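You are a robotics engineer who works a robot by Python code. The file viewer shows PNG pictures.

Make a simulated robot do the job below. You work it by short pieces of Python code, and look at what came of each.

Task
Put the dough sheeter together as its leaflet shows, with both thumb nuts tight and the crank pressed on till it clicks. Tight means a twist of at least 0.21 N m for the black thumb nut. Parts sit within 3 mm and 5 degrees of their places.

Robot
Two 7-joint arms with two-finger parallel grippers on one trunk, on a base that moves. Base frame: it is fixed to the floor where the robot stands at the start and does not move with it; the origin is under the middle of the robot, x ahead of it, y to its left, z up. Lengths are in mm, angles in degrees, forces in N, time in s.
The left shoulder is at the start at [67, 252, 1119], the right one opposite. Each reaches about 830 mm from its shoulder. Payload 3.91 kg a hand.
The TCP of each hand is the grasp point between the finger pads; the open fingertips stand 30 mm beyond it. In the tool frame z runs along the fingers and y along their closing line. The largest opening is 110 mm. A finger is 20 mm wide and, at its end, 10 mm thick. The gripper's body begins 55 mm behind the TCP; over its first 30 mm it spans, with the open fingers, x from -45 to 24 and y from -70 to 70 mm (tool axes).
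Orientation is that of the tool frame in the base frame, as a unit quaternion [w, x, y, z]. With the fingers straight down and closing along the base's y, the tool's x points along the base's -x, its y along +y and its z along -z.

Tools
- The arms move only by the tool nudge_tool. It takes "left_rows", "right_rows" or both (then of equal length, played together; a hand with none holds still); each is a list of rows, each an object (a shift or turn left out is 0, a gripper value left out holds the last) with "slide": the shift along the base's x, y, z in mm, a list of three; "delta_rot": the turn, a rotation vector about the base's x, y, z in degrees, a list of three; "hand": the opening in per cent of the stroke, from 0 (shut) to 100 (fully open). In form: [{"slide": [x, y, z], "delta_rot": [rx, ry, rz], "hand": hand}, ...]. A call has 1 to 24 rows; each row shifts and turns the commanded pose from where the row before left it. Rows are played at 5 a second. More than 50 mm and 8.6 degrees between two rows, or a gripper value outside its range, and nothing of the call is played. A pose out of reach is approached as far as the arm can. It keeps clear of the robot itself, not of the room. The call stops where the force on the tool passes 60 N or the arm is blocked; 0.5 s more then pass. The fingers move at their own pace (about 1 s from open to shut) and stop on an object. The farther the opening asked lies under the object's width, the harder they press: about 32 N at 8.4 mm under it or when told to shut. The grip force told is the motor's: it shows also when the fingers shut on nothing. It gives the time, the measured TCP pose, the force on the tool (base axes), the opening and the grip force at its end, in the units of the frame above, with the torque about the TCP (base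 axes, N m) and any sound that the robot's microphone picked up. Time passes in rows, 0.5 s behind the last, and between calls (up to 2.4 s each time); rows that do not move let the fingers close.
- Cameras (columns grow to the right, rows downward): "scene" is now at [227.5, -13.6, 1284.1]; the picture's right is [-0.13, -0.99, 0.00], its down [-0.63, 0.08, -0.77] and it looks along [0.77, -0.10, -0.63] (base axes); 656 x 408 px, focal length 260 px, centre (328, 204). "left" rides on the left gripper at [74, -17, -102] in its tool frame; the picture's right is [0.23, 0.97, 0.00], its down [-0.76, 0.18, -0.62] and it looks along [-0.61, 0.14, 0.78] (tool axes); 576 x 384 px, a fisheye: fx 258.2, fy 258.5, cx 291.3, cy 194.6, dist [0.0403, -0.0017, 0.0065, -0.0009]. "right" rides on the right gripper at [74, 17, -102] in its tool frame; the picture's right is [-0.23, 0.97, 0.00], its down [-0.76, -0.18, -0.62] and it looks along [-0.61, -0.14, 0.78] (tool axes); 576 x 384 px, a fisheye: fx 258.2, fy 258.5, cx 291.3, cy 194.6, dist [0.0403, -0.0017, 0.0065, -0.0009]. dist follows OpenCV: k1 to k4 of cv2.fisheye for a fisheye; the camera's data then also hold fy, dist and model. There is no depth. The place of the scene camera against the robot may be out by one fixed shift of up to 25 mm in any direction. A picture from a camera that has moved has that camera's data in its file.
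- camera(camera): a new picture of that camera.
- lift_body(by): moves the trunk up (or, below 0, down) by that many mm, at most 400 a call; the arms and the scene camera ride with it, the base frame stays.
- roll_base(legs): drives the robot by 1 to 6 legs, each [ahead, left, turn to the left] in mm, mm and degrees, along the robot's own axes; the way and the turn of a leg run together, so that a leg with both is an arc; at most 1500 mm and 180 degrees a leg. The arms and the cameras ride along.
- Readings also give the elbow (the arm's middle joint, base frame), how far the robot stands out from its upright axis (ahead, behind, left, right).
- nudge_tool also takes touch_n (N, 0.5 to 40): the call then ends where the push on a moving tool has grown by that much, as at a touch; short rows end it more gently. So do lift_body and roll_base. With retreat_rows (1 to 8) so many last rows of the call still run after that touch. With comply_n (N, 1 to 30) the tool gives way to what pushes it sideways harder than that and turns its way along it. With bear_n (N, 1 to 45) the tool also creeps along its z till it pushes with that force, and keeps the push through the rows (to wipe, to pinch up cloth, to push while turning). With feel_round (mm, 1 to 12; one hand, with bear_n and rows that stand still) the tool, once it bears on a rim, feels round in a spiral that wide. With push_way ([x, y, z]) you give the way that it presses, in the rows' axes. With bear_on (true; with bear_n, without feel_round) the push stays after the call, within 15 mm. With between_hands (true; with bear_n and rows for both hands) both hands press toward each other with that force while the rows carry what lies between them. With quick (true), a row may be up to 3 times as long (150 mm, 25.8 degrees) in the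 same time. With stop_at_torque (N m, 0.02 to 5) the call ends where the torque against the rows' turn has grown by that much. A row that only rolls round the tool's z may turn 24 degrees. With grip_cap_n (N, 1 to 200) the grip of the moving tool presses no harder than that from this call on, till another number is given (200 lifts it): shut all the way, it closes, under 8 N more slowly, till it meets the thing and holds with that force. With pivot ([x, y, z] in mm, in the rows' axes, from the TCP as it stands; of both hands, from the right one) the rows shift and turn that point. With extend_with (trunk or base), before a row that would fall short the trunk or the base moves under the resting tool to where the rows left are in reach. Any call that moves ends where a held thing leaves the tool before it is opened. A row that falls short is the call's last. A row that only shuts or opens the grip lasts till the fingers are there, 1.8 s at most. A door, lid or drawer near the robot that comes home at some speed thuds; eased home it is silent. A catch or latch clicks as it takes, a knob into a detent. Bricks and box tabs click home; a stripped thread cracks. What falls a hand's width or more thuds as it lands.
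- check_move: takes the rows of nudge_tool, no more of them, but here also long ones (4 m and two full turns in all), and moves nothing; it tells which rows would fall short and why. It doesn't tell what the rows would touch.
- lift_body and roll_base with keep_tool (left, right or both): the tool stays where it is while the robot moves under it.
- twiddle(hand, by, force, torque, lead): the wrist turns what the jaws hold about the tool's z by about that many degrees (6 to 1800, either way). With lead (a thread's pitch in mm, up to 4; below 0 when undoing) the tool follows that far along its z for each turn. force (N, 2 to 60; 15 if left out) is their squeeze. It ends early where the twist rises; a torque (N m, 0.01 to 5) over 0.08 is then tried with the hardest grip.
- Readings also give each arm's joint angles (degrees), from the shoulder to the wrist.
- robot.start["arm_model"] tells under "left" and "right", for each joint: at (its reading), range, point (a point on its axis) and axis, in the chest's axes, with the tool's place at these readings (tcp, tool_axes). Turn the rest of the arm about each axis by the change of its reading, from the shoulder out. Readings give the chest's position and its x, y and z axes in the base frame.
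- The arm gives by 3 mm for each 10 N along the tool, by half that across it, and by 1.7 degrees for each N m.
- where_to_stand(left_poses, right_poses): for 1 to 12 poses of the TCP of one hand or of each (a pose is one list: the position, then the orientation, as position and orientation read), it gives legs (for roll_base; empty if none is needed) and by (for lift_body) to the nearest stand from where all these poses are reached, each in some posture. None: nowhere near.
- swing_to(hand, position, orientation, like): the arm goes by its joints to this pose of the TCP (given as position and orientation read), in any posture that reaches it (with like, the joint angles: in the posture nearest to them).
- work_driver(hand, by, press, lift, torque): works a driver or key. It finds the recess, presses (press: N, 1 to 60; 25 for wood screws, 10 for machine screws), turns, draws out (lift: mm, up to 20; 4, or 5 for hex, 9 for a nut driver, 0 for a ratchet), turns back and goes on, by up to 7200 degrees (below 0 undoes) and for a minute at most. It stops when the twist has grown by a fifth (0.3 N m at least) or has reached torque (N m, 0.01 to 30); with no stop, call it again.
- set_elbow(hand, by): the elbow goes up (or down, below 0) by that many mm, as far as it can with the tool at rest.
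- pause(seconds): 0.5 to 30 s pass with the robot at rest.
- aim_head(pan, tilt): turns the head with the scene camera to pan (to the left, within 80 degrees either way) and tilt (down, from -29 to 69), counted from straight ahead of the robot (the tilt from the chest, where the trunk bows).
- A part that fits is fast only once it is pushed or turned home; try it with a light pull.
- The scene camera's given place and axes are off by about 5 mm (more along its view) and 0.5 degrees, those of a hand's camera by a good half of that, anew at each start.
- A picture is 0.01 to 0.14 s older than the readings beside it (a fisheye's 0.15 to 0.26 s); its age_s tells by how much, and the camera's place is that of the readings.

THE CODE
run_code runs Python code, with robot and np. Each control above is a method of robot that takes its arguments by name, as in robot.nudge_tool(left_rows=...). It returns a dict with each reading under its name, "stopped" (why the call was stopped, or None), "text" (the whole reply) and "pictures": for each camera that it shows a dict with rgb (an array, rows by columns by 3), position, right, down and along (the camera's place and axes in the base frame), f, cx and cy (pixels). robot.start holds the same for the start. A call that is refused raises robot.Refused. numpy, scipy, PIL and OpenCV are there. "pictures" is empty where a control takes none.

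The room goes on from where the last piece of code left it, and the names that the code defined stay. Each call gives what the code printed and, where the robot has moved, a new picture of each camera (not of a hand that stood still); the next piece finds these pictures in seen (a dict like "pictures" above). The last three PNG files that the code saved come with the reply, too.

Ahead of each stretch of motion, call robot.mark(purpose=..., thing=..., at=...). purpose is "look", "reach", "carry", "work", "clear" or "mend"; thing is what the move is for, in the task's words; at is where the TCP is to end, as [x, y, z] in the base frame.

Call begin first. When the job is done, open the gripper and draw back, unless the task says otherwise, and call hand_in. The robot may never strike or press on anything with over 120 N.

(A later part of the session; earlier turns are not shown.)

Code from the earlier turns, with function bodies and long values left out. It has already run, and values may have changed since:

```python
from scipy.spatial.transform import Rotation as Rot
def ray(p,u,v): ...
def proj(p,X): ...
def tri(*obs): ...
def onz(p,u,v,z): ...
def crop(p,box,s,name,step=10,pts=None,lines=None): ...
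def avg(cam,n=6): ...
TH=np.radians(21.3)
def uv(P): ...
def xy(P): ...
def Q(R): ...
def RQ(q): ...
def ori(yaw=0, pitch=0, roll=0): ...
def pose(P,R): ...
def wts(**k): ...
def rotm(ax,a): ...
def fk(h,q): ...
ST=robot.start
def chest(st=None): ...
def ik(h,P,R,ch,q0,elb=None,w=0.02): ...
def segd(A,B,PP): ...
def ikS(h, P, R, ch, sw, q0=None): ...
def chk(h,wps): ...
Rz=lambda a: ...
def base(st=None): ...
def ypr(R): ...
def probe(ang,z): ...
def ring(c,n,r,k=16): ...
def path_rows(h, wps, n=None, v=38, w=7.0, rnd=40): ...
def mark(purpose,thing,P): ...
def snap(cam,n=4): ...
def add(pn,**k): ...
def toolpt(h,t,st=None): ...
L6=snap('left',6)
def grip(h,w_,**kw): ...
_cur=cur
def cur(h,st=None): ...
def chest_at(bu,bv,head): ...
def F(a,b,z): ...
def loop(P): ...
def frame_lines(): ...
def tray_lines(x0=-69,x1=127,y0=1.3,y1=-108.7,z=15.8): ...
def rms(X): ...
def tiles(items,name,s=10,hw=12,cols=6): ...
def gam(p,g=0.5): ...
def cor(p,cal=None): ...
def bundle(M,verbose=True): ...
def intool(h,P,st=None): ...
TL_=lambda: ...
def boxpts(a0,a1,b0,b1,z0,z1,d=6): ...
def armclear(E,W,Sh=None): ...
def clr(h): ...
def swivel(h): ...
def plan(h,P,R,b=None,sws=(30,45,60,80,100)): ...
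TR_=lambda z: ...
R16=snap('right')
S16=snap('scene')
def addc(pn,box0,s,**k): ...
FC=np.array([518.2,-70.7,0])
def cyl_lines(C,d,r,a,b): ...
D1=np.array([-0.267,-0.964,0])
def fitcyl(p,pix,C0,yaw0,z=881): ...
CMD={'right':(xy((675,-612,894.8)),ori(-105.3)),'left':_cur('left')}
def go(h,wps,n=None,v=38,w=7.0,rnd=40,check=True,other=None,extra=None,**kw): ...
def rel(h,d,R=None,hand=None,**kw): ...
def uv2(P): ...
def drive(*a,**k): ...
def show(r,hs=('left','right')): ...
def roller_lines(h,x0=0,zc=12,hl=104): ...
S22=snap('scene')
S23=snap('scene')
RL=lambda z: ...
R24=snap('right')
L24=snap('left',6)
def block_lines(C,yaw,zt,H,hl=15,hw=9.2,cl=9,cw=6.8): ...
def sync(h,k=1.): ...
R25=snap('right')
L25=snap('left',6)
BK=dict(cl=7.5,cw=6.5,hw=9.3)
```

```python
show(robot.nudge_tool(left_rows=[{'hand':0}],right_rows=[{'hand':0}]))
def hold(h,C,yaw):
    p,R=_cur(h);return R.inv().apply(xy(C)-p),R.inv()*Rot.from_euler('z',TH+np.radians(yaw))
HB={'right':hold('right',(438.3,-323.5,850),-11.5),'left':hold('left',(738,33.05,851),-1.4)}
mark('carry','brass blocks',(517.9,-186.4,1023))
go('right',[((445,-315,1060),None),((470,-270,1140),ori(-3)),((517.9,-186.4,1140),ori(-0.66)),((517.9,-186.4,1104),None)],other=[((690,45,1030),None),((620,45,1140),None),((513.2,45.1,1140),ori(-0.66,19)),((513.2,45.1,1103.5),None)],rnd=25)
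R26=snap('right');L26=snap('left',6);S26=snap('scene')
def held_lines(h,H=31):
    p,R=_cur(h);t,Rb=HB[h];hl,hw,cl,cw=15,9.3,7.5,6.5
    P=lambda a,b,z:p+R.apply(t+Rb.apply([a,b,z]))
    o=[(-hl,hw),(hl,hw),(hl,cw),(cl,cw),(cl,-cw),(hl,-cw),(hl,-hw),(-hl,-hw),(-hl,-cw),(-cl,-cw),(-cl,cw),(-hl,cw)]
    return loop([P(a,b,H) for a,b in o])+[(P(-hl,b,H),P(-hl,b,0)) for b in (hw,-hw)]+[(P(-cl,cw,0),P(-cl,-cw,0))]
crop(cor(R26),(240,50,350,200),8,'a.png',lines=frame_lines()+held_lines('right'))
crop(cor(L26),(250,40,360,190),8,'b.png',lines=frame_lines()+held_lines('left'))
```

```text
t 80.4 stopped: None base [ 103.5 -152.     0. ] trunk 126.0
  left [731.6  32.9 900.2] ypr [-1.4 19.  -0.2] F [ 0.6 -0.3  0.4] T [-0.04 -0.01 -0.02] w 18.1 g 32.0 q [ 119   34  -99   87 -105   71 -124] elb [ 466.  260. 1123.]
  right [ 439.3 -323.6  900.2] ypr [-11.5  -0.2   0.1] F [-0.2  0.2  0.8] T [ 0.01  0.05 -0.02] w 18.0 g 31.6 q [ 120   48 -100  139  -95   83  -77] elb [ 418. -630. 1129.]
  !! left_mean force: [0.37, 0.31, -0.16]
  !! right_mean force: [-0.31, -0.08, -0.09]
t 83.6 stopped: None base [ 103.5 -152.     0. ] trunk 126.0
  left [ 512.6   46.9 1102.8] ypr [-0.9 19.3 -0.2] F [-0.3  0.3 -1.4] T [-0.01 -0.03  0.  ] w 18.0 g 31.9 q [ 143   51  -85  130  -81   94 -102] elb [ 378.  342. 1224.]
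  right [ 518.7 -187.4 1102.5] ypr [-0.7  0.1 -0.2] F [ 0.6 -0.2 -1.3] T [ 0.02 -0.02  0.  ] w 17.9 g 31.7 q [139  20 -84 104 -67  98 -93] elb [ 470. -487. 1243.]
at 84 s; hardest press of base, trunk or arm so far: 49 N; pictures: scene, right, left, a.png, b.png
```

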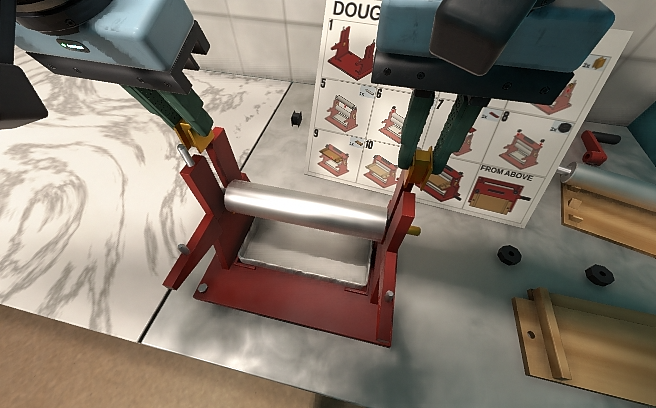

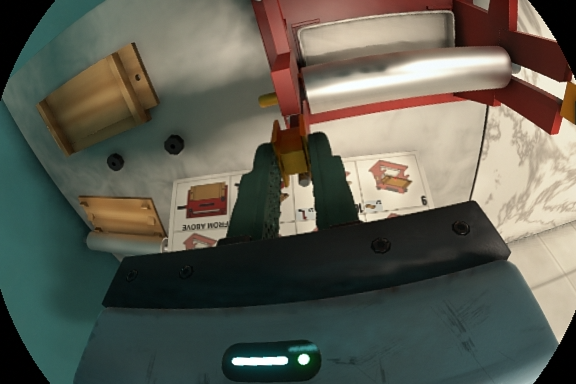

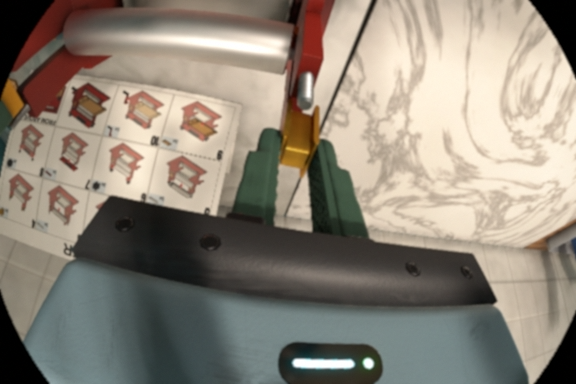

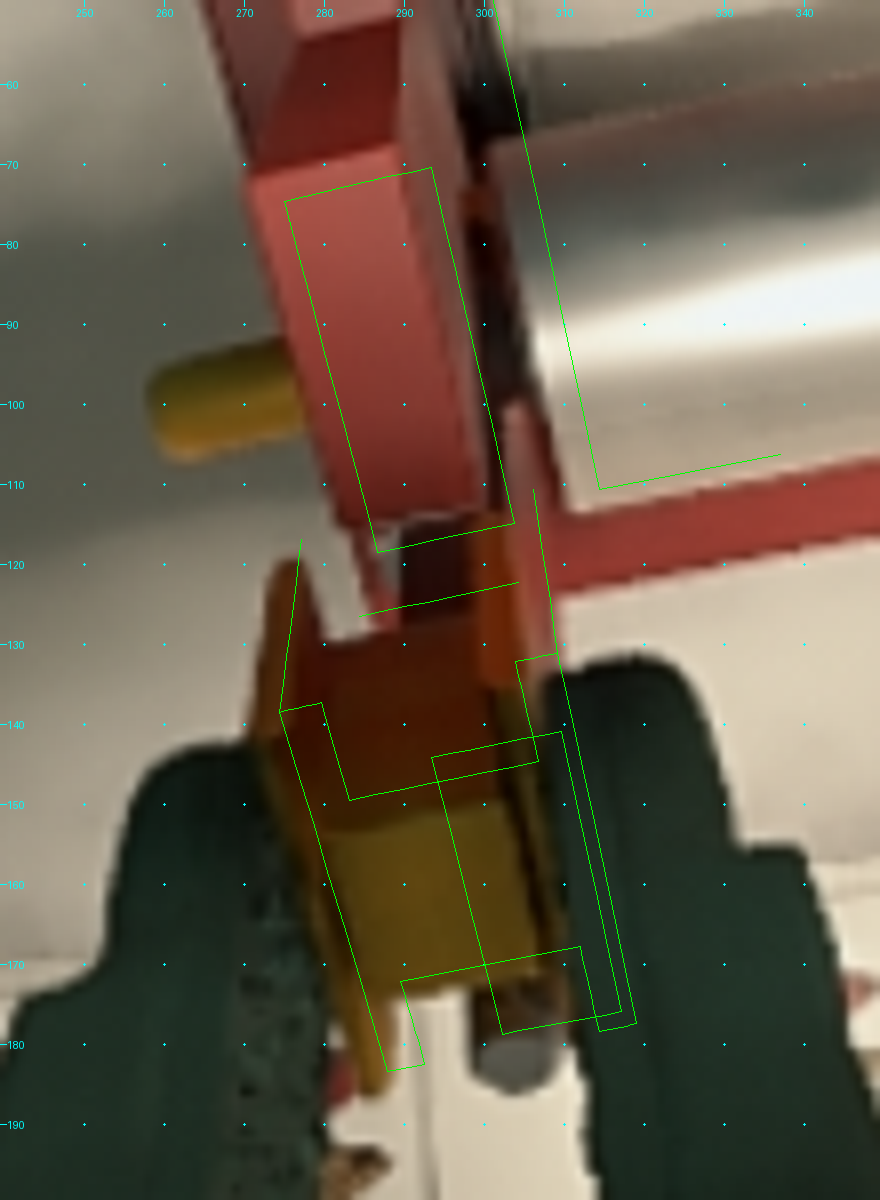

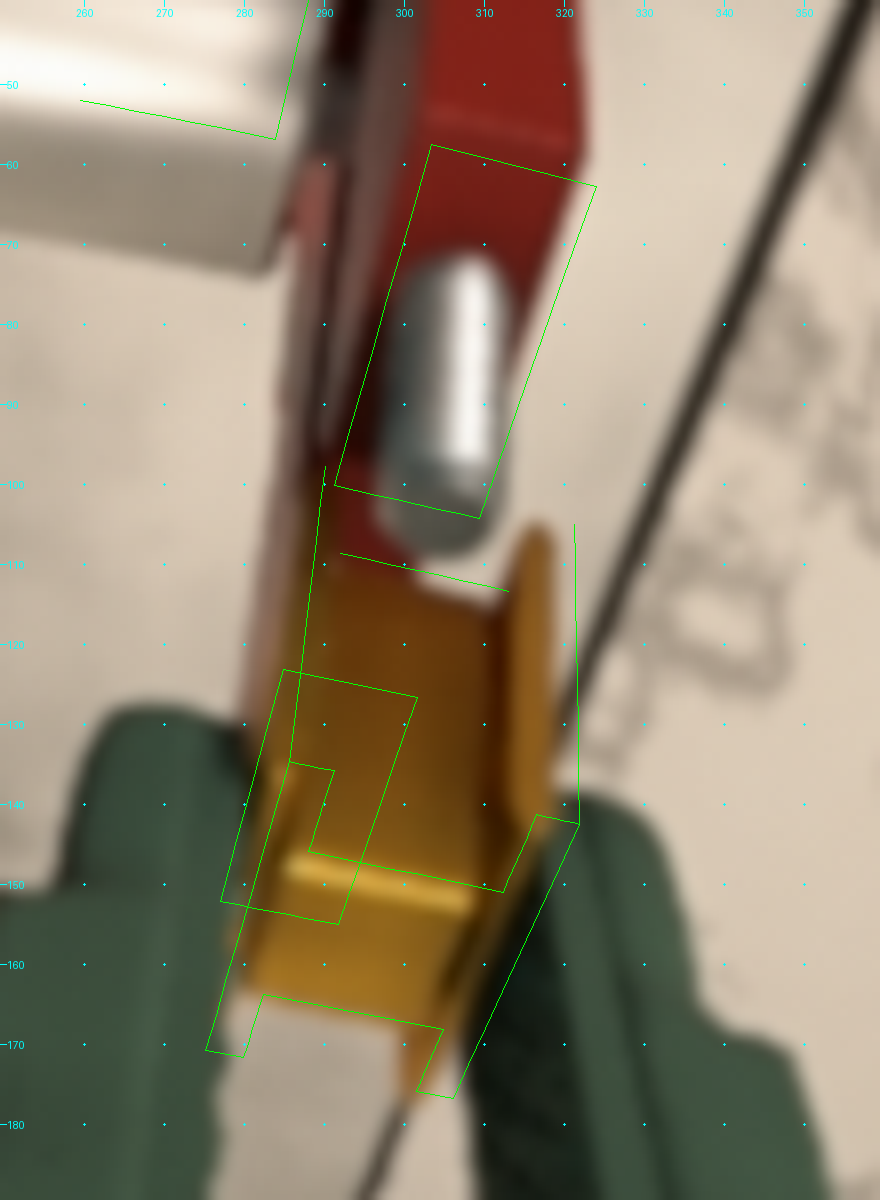

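```python
def mid(p,pp,z): return np.mean([uv2(onz(cor(p),*q,z)) for q in pp],0)
print('R post',mid(R26,[(270.3,72),(289,67.3),(281.5,115.8),(299.3,112.5)],1048),[uv(onz(cor(R26),*q,1048)) for q in [(270.3,72),(289,67.3),(281.5,115.8),(299.3,112.5)]],'stud',mid(R26,[(304,182)],1073))
print('R blk top',mid(R26,[(280.7,153.3),(302.5,149.3),(286.5,174.3),(308,171)],1083.3),'tips',mid(R26,[(275.3,119.3),(301,113.7)],1052.3))
print('L post',[uv(onz(cor(L26),*q,1048)) for q in [(302.8,53),(323,58.3)]],'stud',mid(L26,[(303.8,103.5)],1073))
print('L blk top',mid(L26,[(285.3,146.3),(308.8,151.3),(280,163.7),(302,168)],1084.6),'tips',mid(L26,[(289,99.5),(316.5,105)],1053.6))
crop(cor(S26),(385,120,460,230),10,'a.png',lines=frame_lines()+held_lines('right'))
crop(cor(S26),(160,100,240,190),10,'b.png',lines=frame_lines()+held_lines('left'))
crop(cor(R26),(500,40,576,150),10,'c.png',lines=frame_lines()+held_lines('left'))
```

```text
R post [ 489.81 -188.44 1048.  ] [array([ 474.9, -193.9, 1048. ]), array([ 474.9, -182.3, 1048. ]), array([ 504.5, -194.6, 1048. ]), array([ 504.9, -183. , 1048. ])] stud [ 541.56 -188.93 1073.  ]
R blk top [ 519.57 -190.01 1083.3 ] tips [ 504.25 -190.21 1052.3 ]
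L post [array([ 477.4,   38.7, 1048. ]), array([ 477.6,   49.8, 1048. ])] stud [ 491.65   43.69 1073.  ]
L blk top [ 519.57   45.58 1084.6 ] tips [ 505.26   45.68 1053.6 ]
at 84 s; hardest press of base, trunk or arm so far: 49 N; pictures: a.png, b.png, c.png
```

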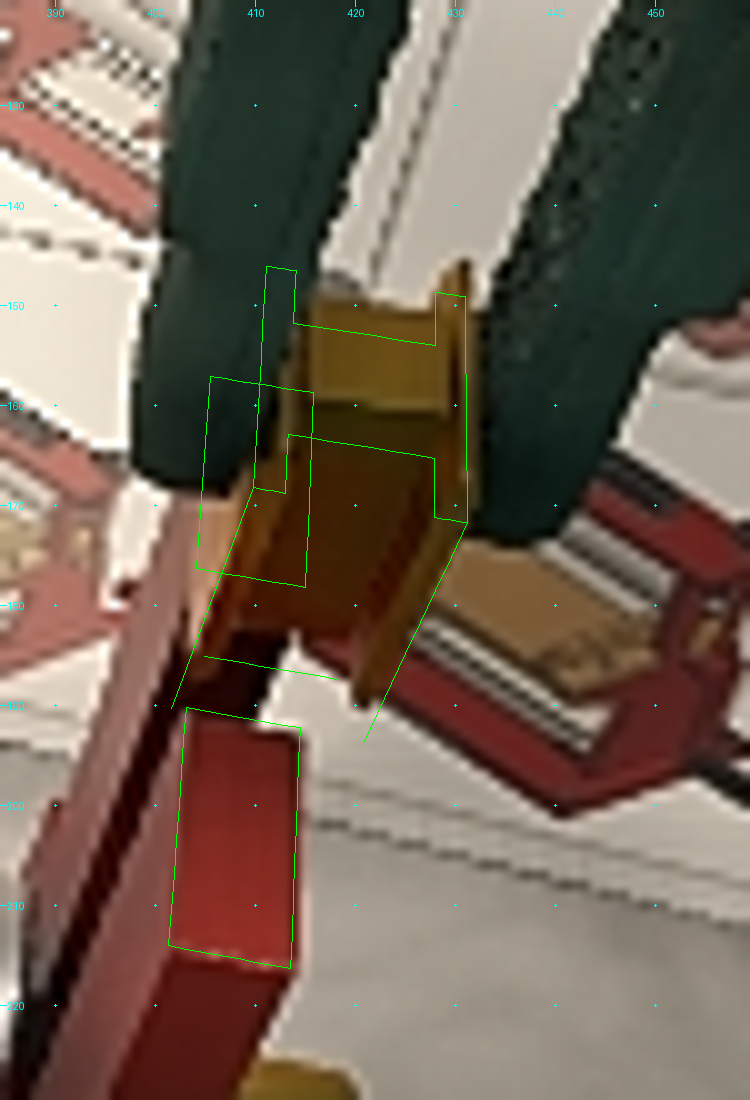

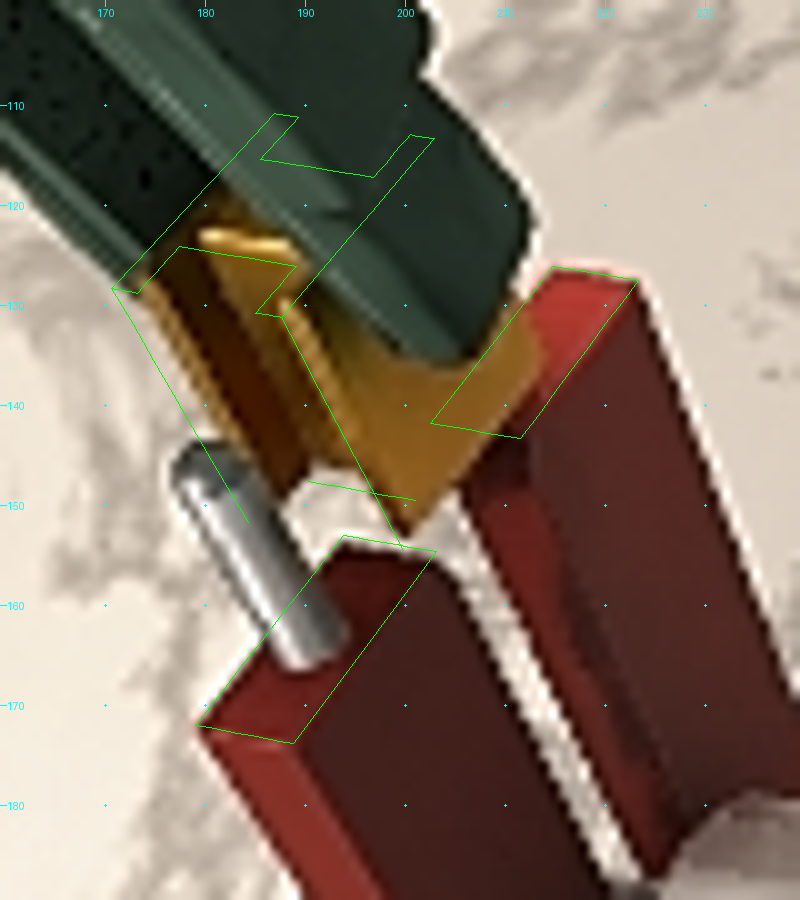

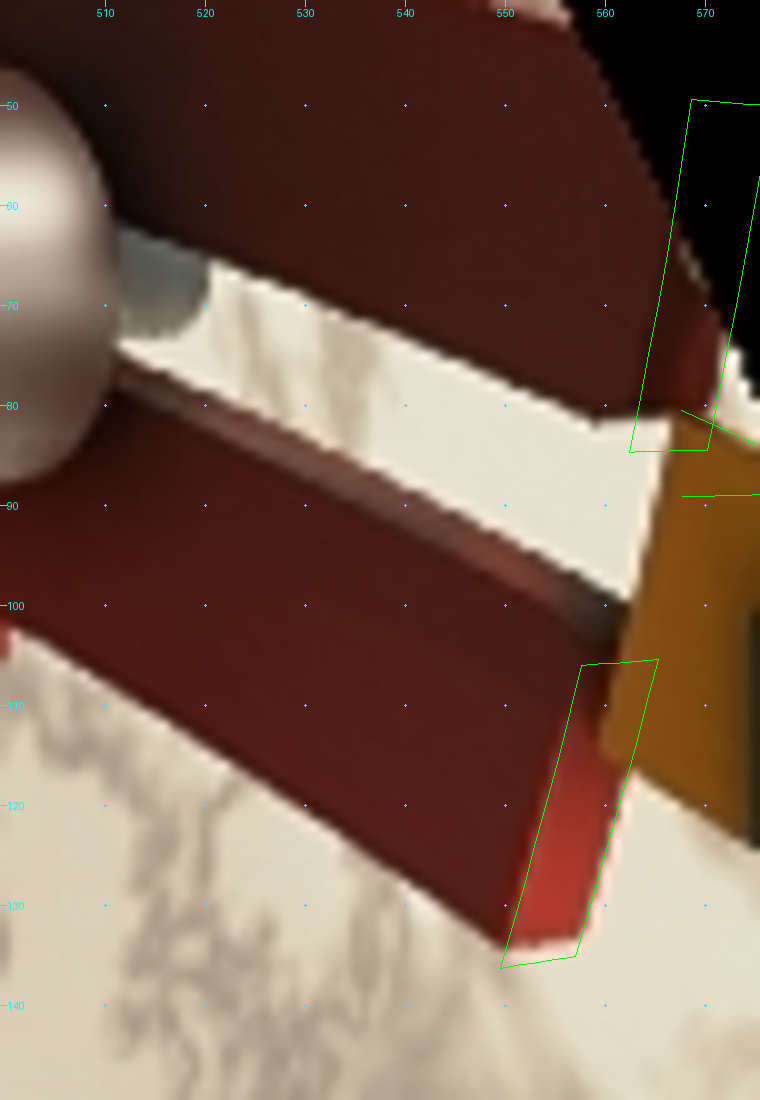

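```python
def rel2(dr,dl,**kw): return go('right',[(uv2(CMD['right'][0])+dr,None)],other=[(uv2(CMD['left'][0])+dl,None)],**kw)
rel2(np.array([-3.5,1.4,-2]),np.array([-2,-1.8,-3]))
R27=snap('right');L27=snap('left',6);S27=snap('scene')
crop(cor(R27),(255,55,330,165),9,'a.png')
crop(cor(L27),(265,45,340,155),9,'b.png')
crop(cor(S27),(385,140,450,225),10,'c.png')
```

```text
t 84.2 stopped: None base [ 103.5 -152.     0. ] trunk 126.0
  left [ 512.1   44.9 1098.9] ypr [-0.9 19.3 -0.2] F [ 0.7  0.4 -0.6] T [0.02 0.01 0.01] w 18.0 g 32.1 q [ 143   51  -86  130  -81   94 -101] elb [ 379.  340. 1225.]
  right [ 514.7 -186.1 1102.7] ypr [-0.7  0.1 -0.2] F [ 0.6 -0.  -0.4] T [ 0.01 -0.04 -0.02] w 17.9 g 31.5 q [139  20 -84 104 -67  97 -92] elb [ 470. -487. 1243.]
at 84 s; hardest press of base, trunk or arm so far: 49 N; pictures: scene, right, left, a.png, b.png, c.png
```

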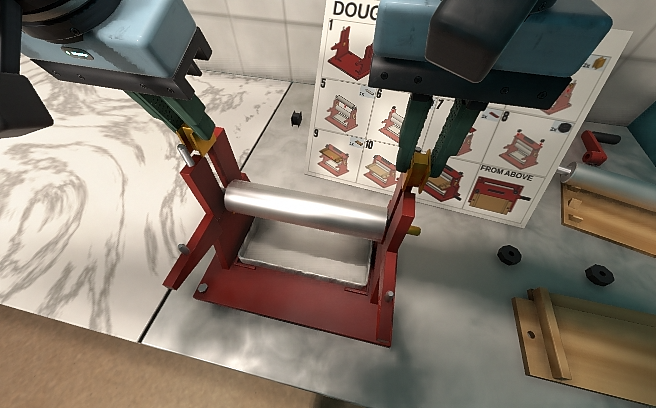

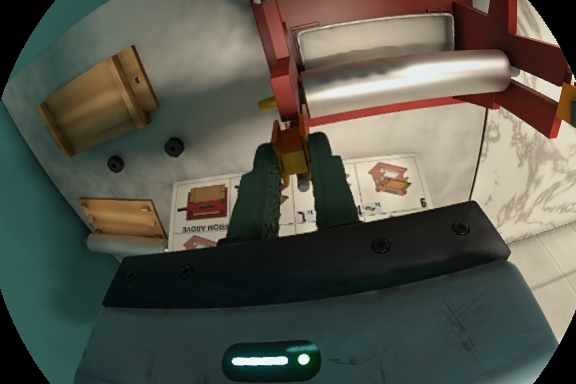

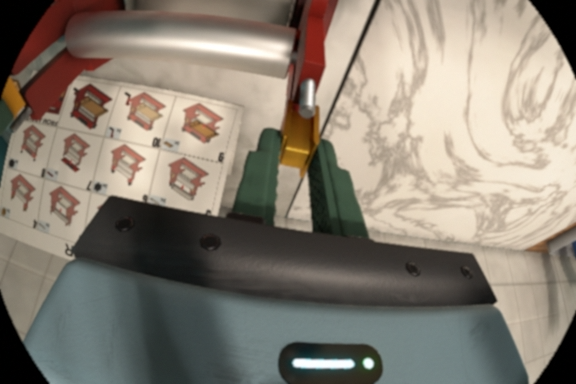

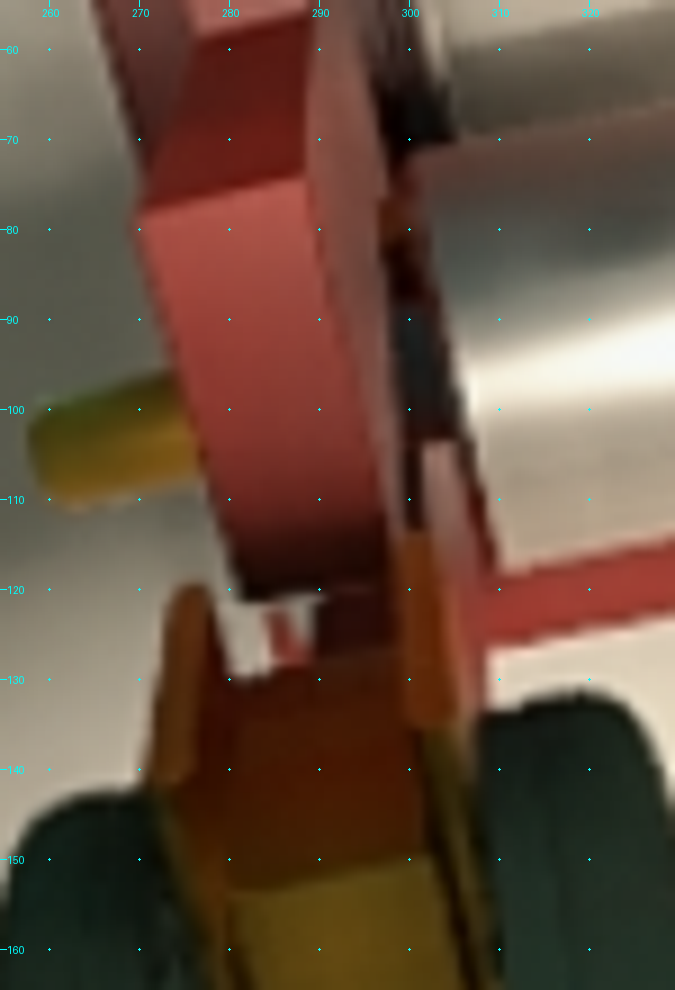

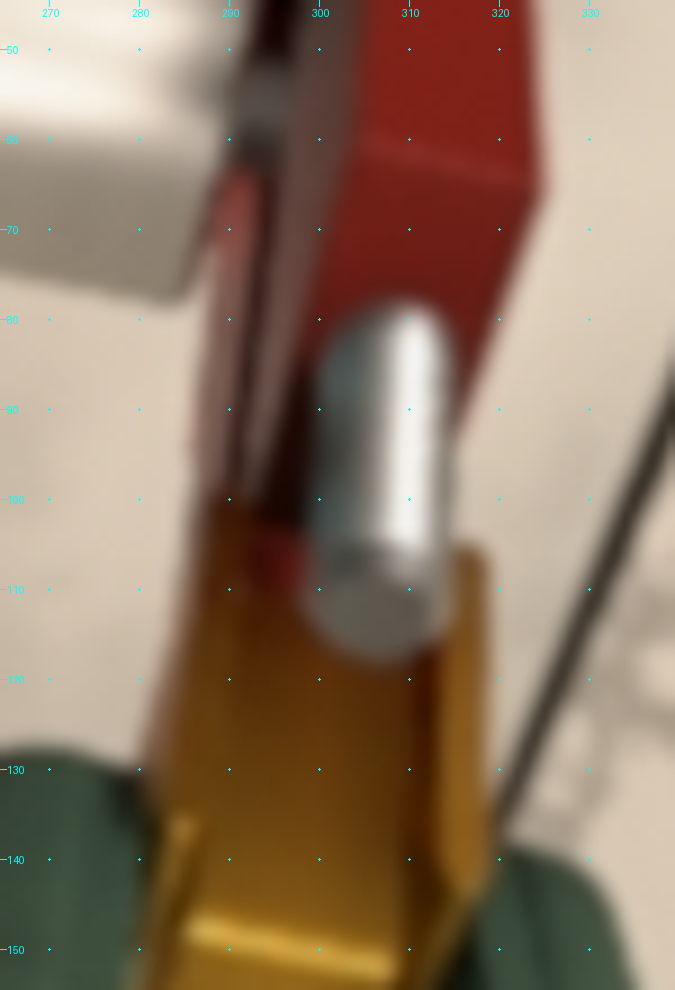

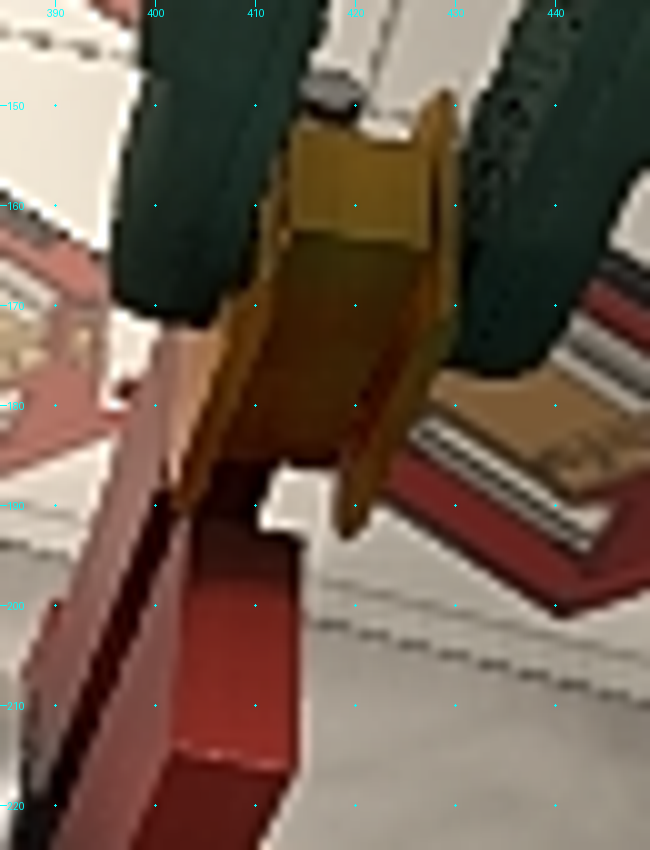

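```python
mark('carry','right brass block',(514.7,-186,1023))
r=rel('right',(0,0.2,-84),v=5,touch_n=6)
mark('carry','left brass block',(511.5,45,1022))
r=rel('left',(-0.3,0,-82),v=5,touch_n=6)
```

```text
t 88.7 stopped: stopped in row 19 (right hand): the force on the tool changed by as much as was asked; the commanded pose now lies on the row's line, as far along as the tool got base [ 103.5 -152.     0. ] trunk 126.0
  right [ 516.2 -186.3 1021.4] ypr [-0.7  0.1 -0.2] F [ 0.5 -0.5 -0.2] T [-0.   -0.03 -0.01] w 17.9 g 31.9 q [132  21 -90 110 -76  90 -90] elb [ 480. -492. 1204.]
t 90.0 stopped: stopped in row 4 (left hand): the force on the tool changed by as much as was asked; the commanded pose now lies on the row's line, as far along as the tool got base [ 103.5 -152.     0. ] trunk 126.0
  left [ 511.7   45.9 1091.8] ypr [-0.9 19.2 -0.1] F [-0.1  0.4 -1.2] T [0.   0.01 0.01] w 18.0 g 32.3 q [ 142   51  -86  131  -82   94 -100] elb [ 382.  342. 1220.]
at 90 s; hardest press of base, trunk or arm so far: 49 N; pictures: scene, right, left
```

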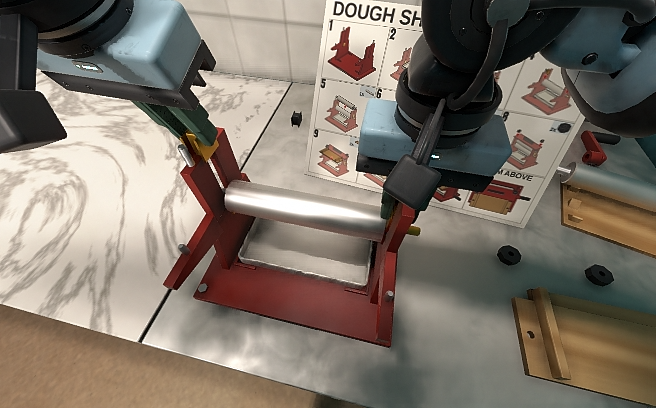

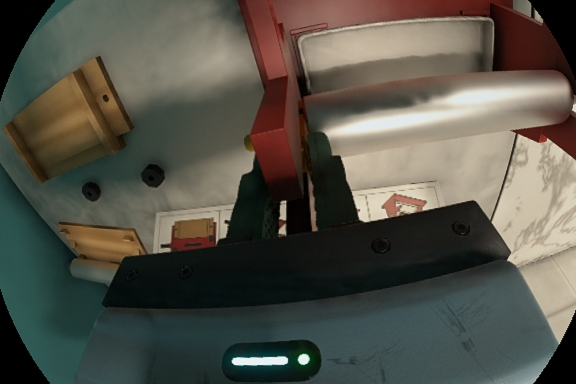

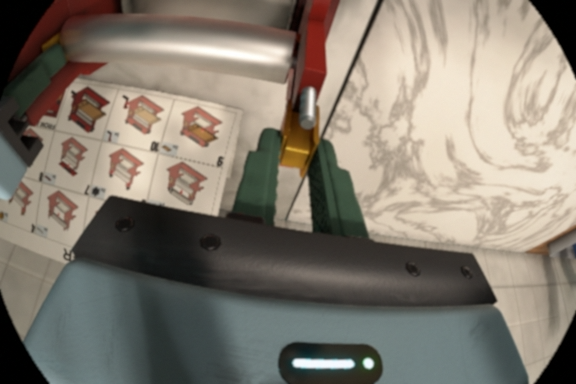

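```python
p0=uv2(CMD['left'][0]);print(p0)
r=go('left',[(p0+[-1.5,-0.5,-1],None),(p0+[-1.5,-0.5,-75],None)],v=5,rnd=1,touch_n=8)
S28=snap('scene');L28=snap('left')
crop(cor(S28),(160,100,260,220),9,'a.png',lines=held_lines('left'))
```

```text
[ 511.17   43.3  1091.91]
t 94.0 stopped: stopped in row 17 (left hand): the force on the tool changed by as much as was asked; the commanded pose now lies on the row's line, as far along as the tool got base [ 103.5 -152.     0. ] trunk 126.0
  left [ 511.    46.2 1023.1] ypr [-0.8 19.4 -0.2] F [1.7 0.2 1.2] T [0.02 0.   0.02] w 18.0 g 32.2 q [134  53 -91 137 -94  89 -97] elb [ 390.  352. 1190.]
at 94 s; hardest press of base, trunk or arm so far: 49 N; pictures: scene, left, a.png
```

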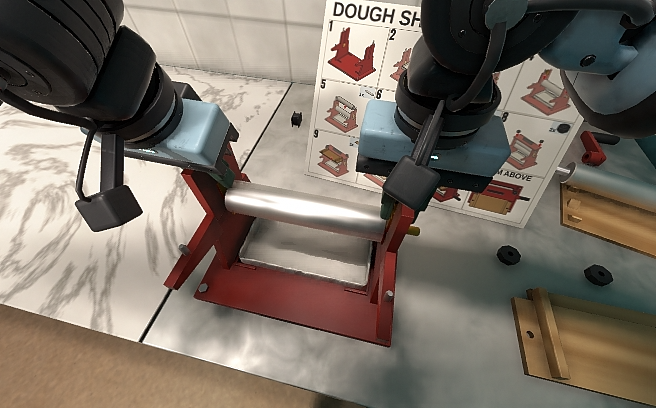

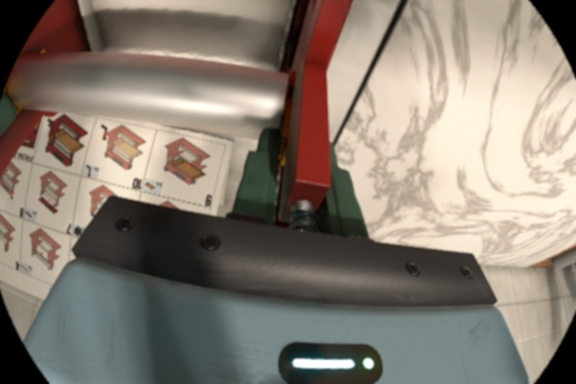

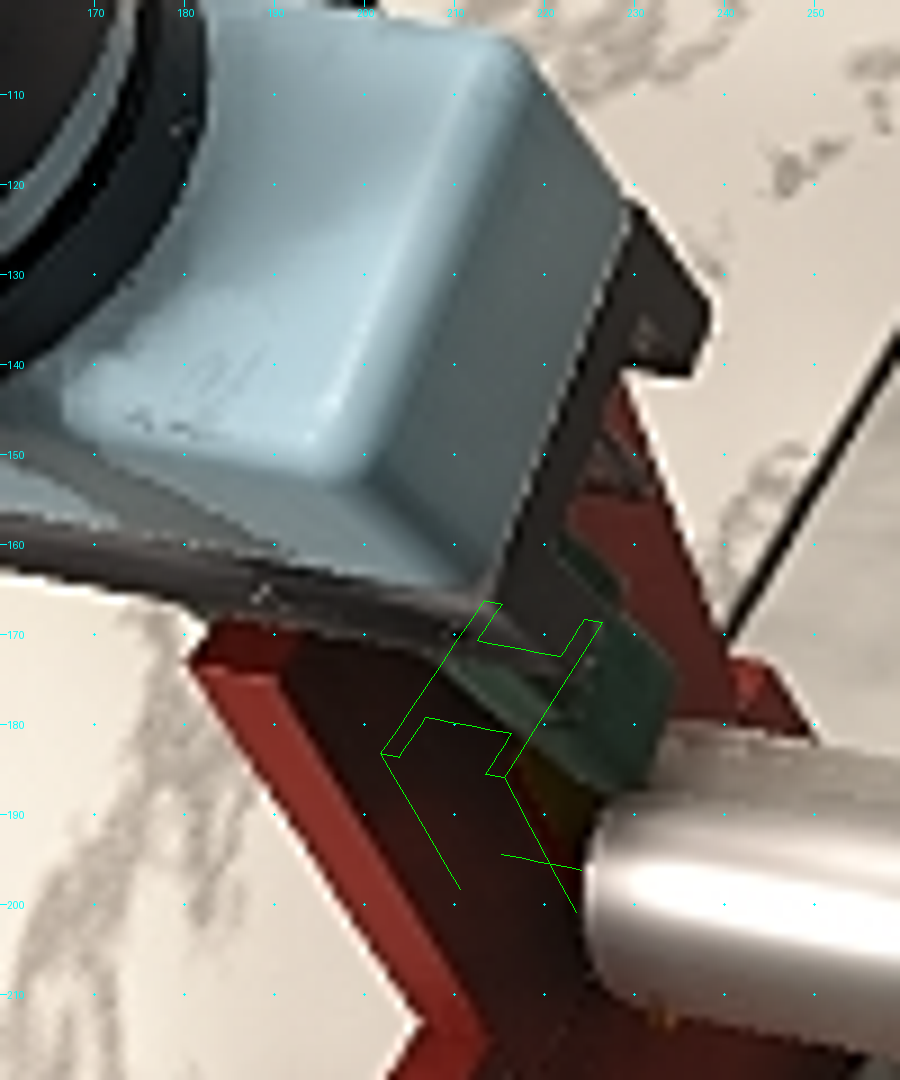

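```python
mark('clear','brass blocks',(516,-186,1125))
show(robot.nudge_tool(left_rows=[{'hand':27}],right_rows=[{'hand':27}]))
sync('left',.5);sync('right',.5)
go('right',[((516,-186.3,1120),None),((560,-330,1135),ori(-40),66)],other=[((511,45.5,1120),None),((640,75,1125),None,40)],rnd=20)
S29=snap('scene');R29=snap('right')
mark('reach','upper roller',(747,-633,893))
go('right',[((700,-570,1080),ori(-100)),((756,-600,960),ori(-105.2))],other=[((770,62,1030),ori(2.5,19)),((820,46,928),None)],rnd=50)
R30=snap('right');L30=snap('left',6);S30=snap('scene');print(clr('left'),clr('right'))
crop(cor(S29),(160,120,480,290),4.2,'a.png',lines=block_lines((519.5,45),-.66,1004,31,**BK)+block_lines((516.9,-186.4),-.66,1004,31,**BK))
crop(cor(L30),(240,80,350,200),8,'b.png',lines=block_lines((841,45.4),2.5,874,23,**BK))
crop(cor(R30),(200,0,576,240),3.6,'c.png',lines=cyl_lines((747.2,-633.3,881),D1,22,-104.3,104.3))
```

```text
t 94.6 stopped: None base [ 103.5 -152.     0. ] trunk 126.0
  left [ 509.1   45.8 1022.9] ypr [-0.8 19.4 -0.2] F [ 0.7 -0.1  0.8] T [ 0.01  0.02 -0.03] w 30.1 g 0.0 q [134  53 -91 137 -94  89 -97] elb [ 390.  352. 1190.]
  right [ 516.2 -186.3 1021.4] ypr [-0.7  0.2 -0.3] F [-0.1 -0.5  0.8] T [-0.02 -0.01 -0.01] w 30.1 g 0.0 q [132  21 -90 110 -76  90 -90] elb [ 480. -492. 1204.]
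  !! left_mean force: [0.13, 0.11, 0.03]
  !! right_mean force: [0.17, 0.11, -0.27]
t 97.1 stopped: None base [ 103.5 -152.     0. ] trunk 126.0
  left [ 640.3   76.5 1125.4] ypr [-0.9 19.2 -0.3] F [0.4 0.6 0.1] T [-0.02  0.02 -0.01] w 40.1 g 0.1 q [ 138   46  -85  103  -88   95 -123] elb [ 410.  320. 1214.]
  right [ 562.9 -330.5 1137. ] ypr [-39.9  -0.    0. ] F [-0.5 -0.2  0.1] T [-0.02  0.04 -0.01] w 66.0 g 0.1 q [144  40 -88 103 -66 103 -74] elb [ 420. -592. 1244.]
t 100.4 stopped: None base [ 103.5 -152.     0. ] trunk 126.0
  left [820.5  46.7 928.8] ypr [ 2.  18.8 -0.2] F [ 0.4 -0.9 -0.5] T [-0.01  0.02  0.  ] w 40.1 g 0.1 q [ 118   22  -93   57 -100   72 -141] elb [ 490.  196. 1118.]
  right [ 756.7 -600.1  960.4] ypr [-105.2   -0.1    0.4] F [ 1.4 -0.  -0.6] T [0.   0.01 0.02] w 66.0 g 0.1 q [ 124   39 -100   42  -82   90  -72] elb [ 449. -590. 1148.]
{'frame': 54, 'leaf': 44, 'wall': 750} {'frame': 330, 'leaf': 106, 'wall': 92}
at 100 s; hardest press of base, trunk or arm so far: 49 N; pictures: scene, right, left, a.png, b.png, c.png
```

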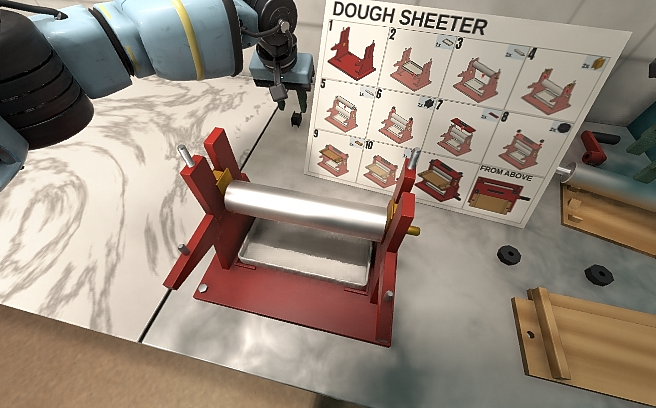

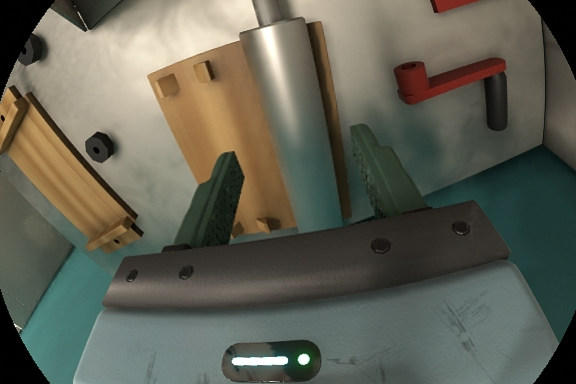

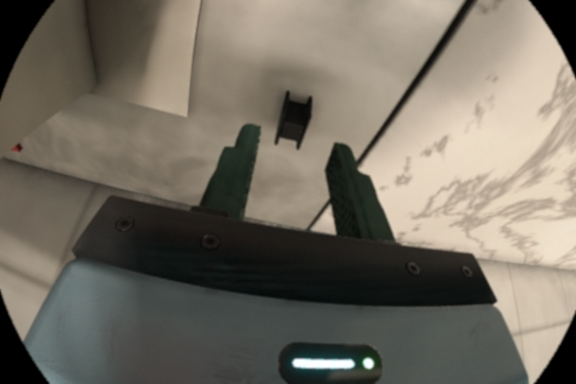

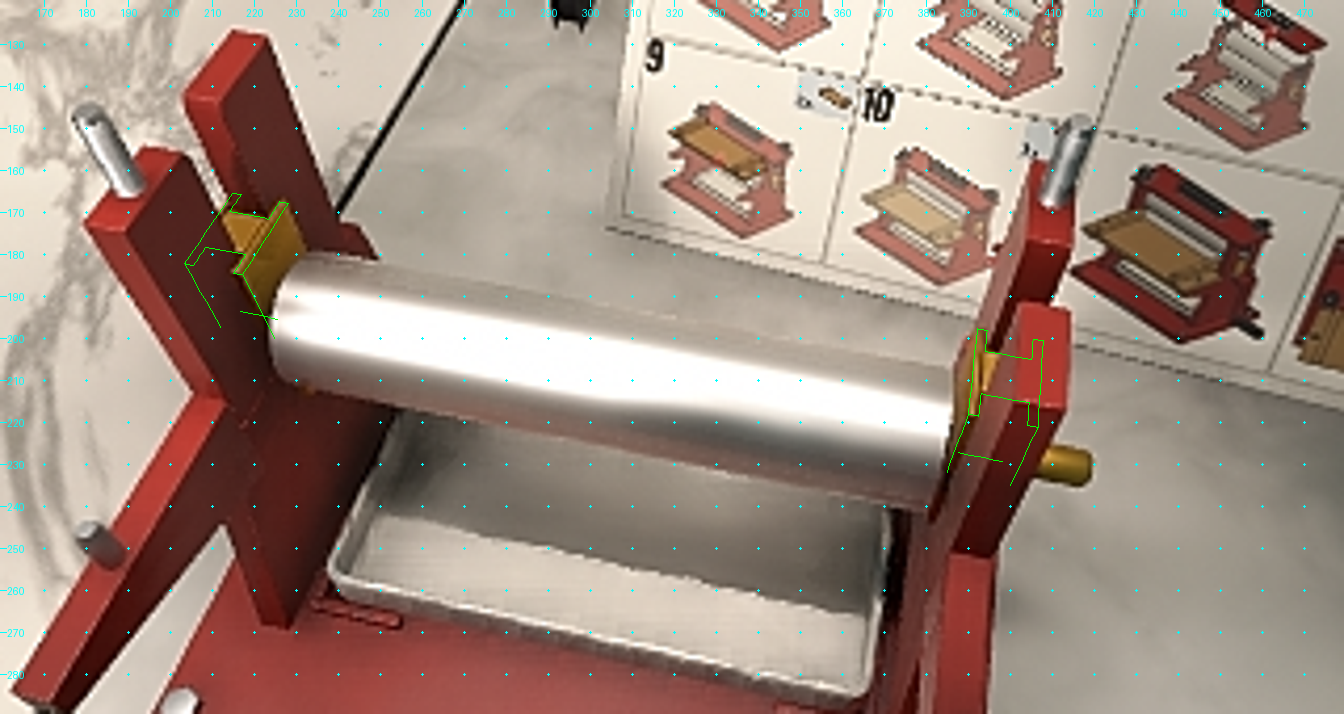

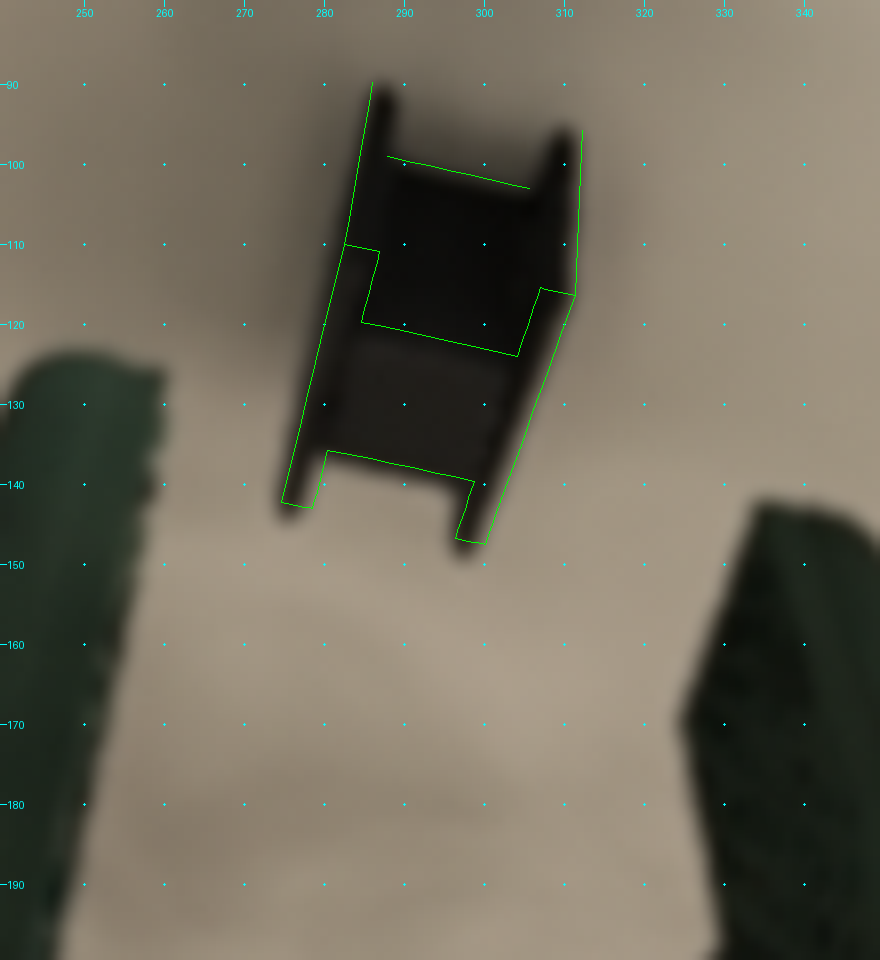

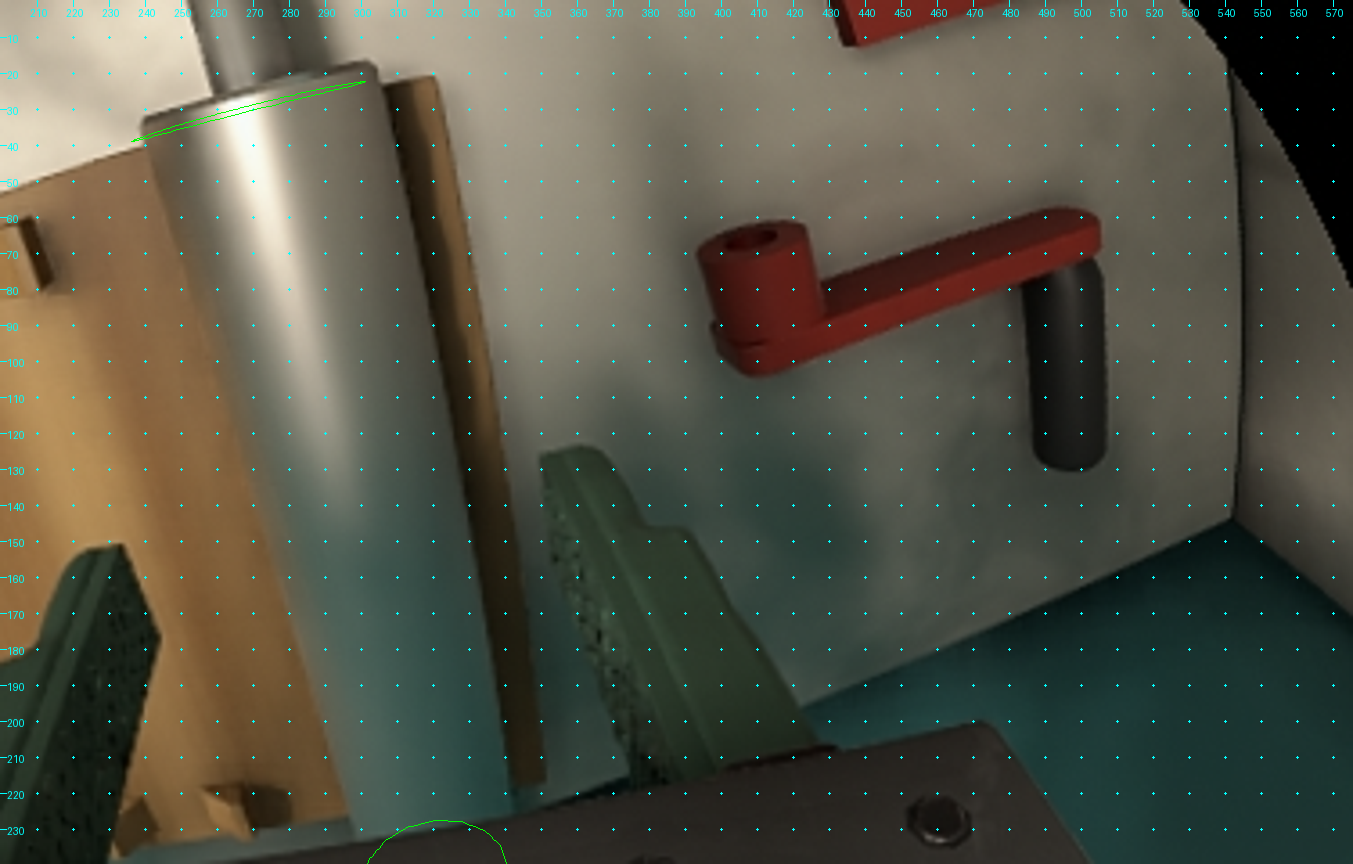

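```python
sync('left',.7);sync('right',.7)
go('right',[((749,-632,925),None),((748.3,-633.3,893.5),None)],other=[((835,45.5,895),ori(2.3,19),30)],v=22,rnd=15)
L31=snap('left',6)
assert abs(ST['left_wrist_force'][2])<3 and abs(ST['right_wrist_force'][2])<3
show(robot.nudge_tool(left_rows=[{'hand':0}],right_rows=[{'hand':0}]))
assert 16<ST['left_gripper_width']<20 and 42<ST['right_gripper_width']<46
HB['left']=hold('left',(842.2,uv(ST['left_position'])[1],851),ypr(_cur('left')[1])[0])
mark('carry','upper roller',(517.5,-70.7,1024))
go('right',[((749,-631,960),None),((640,-595,1060),ori(-100)),((520,-400,1130),ori(-90.7)),((517.8,-70.7,1125),None),((517.8,-70.7,1085),None)],other=[((825,55,940),None),((700,140,1110),None),((600,170,1135),ori(-0.66,19))],v=32,rnd=40)
S32=snap('scene')
LL=roller_lines('right',0,12,104.3)
crop(cor(S32),(150,80,460,220),4.4,'a.png',lines=frame_lines()+LL)
```

```text
t 101.9 stopped: None base [ 103.5 -152.     0. ] trunk 126.0
  left [835.   44.6 893.9] ypr [ 2.5 19.2  0.2] F [ 0.   0.6 -0.6] T [ 0.03 -0.01  0.  ] w 30.1 g 0.0 q [ 114   18  -93   50 -100   69 -144] elb [ 495.  178. 1104.]
  right [ 748.3 -633.3  893.7] ypr [-105.3   -0.1   -0.1] F [-0.9 -0.3 -0.2] T [0.   0.01 0.02] w 66.0 g 0.1 q [117  40 -99  39 -83  83 -76] elb [ 446. -594. 1116.]
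t 102.9 stopped: None base [ 103.5 -152.     0. ] trunk 126.0
  left [834.9  44.9 894.1] ypr [ 2.5 19.3  0.2] F [-0.8  0.5  0.1] T [0.02 0.02 0.  ] w 17.6 g 31.6 q [ 114   18  -93   50 -100   68 -144] elb [ 495.  178. 1104.]
  right [ 748.1 -633.5  893.6] ypr [-105.2   -0.2    0.1] F [-2.5  1.2 -0.6] T [ 0.05 -0.01  0.04] w 44.2 g 31.8 q [117  40 -99  38 -83  84 -77] elb [ 444. -592. 1116.]
  !! left_mean force: [0.14, 0.23, 0.09]
  !! right_mean force: [-1.91, 0.14, 0.05]
t 106.2 stopped: None base [ 103.5 -151.9    0. ] trunk 126.0
  left [ 747.8  109.6 1048. ] ypr [ 2.5 19.3  0.2] F [ 0.  -0.5 -0.1] T [-0.02 -0.   -0.01] w 17.6 g 31.8 q [ 130   40  -91   82  -95   84 -135] elb [ 437.  296. 1180.]
  right [ 544.2 -436.2 1117.1] ypr [-92.5   0.3  -0.4] F [-0.7 -0.5 -9.8] T [-0.02  0.02  0.02] w 44.2 g 31.6 q [147  57 -94 111 -68 104 -32] elb [ 352. -664. 1222.]
t 109.4 stopped: None base [ 103.5 -152.     0. ] trunk 126.0
  left [ 600.8  168.1 1134.9] ypr [-0.4 19.1  0.1] F [0.4 0.3 0.4] T [ 0.   -0.02  0.01] w 17.6 g 32.0 q [ 141   61  -85  110  -85   98 -131] elb [ 342.  377. 1201.]
  right [ 518.4  -70.7 1085.1] ypr [-90.8  -0.2  -0.1] F [-0.7  0.3 -9.3] T [-0.   -0.03  0.02] w 44.2 g 31.6 q [144   1 -94  88 -63  88  -3] elb [ 472. -377. 1275.]
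at 109 s; hardest press of base, trunk or arm so far: 49 N; pictures: scene, right, left, a.png
```

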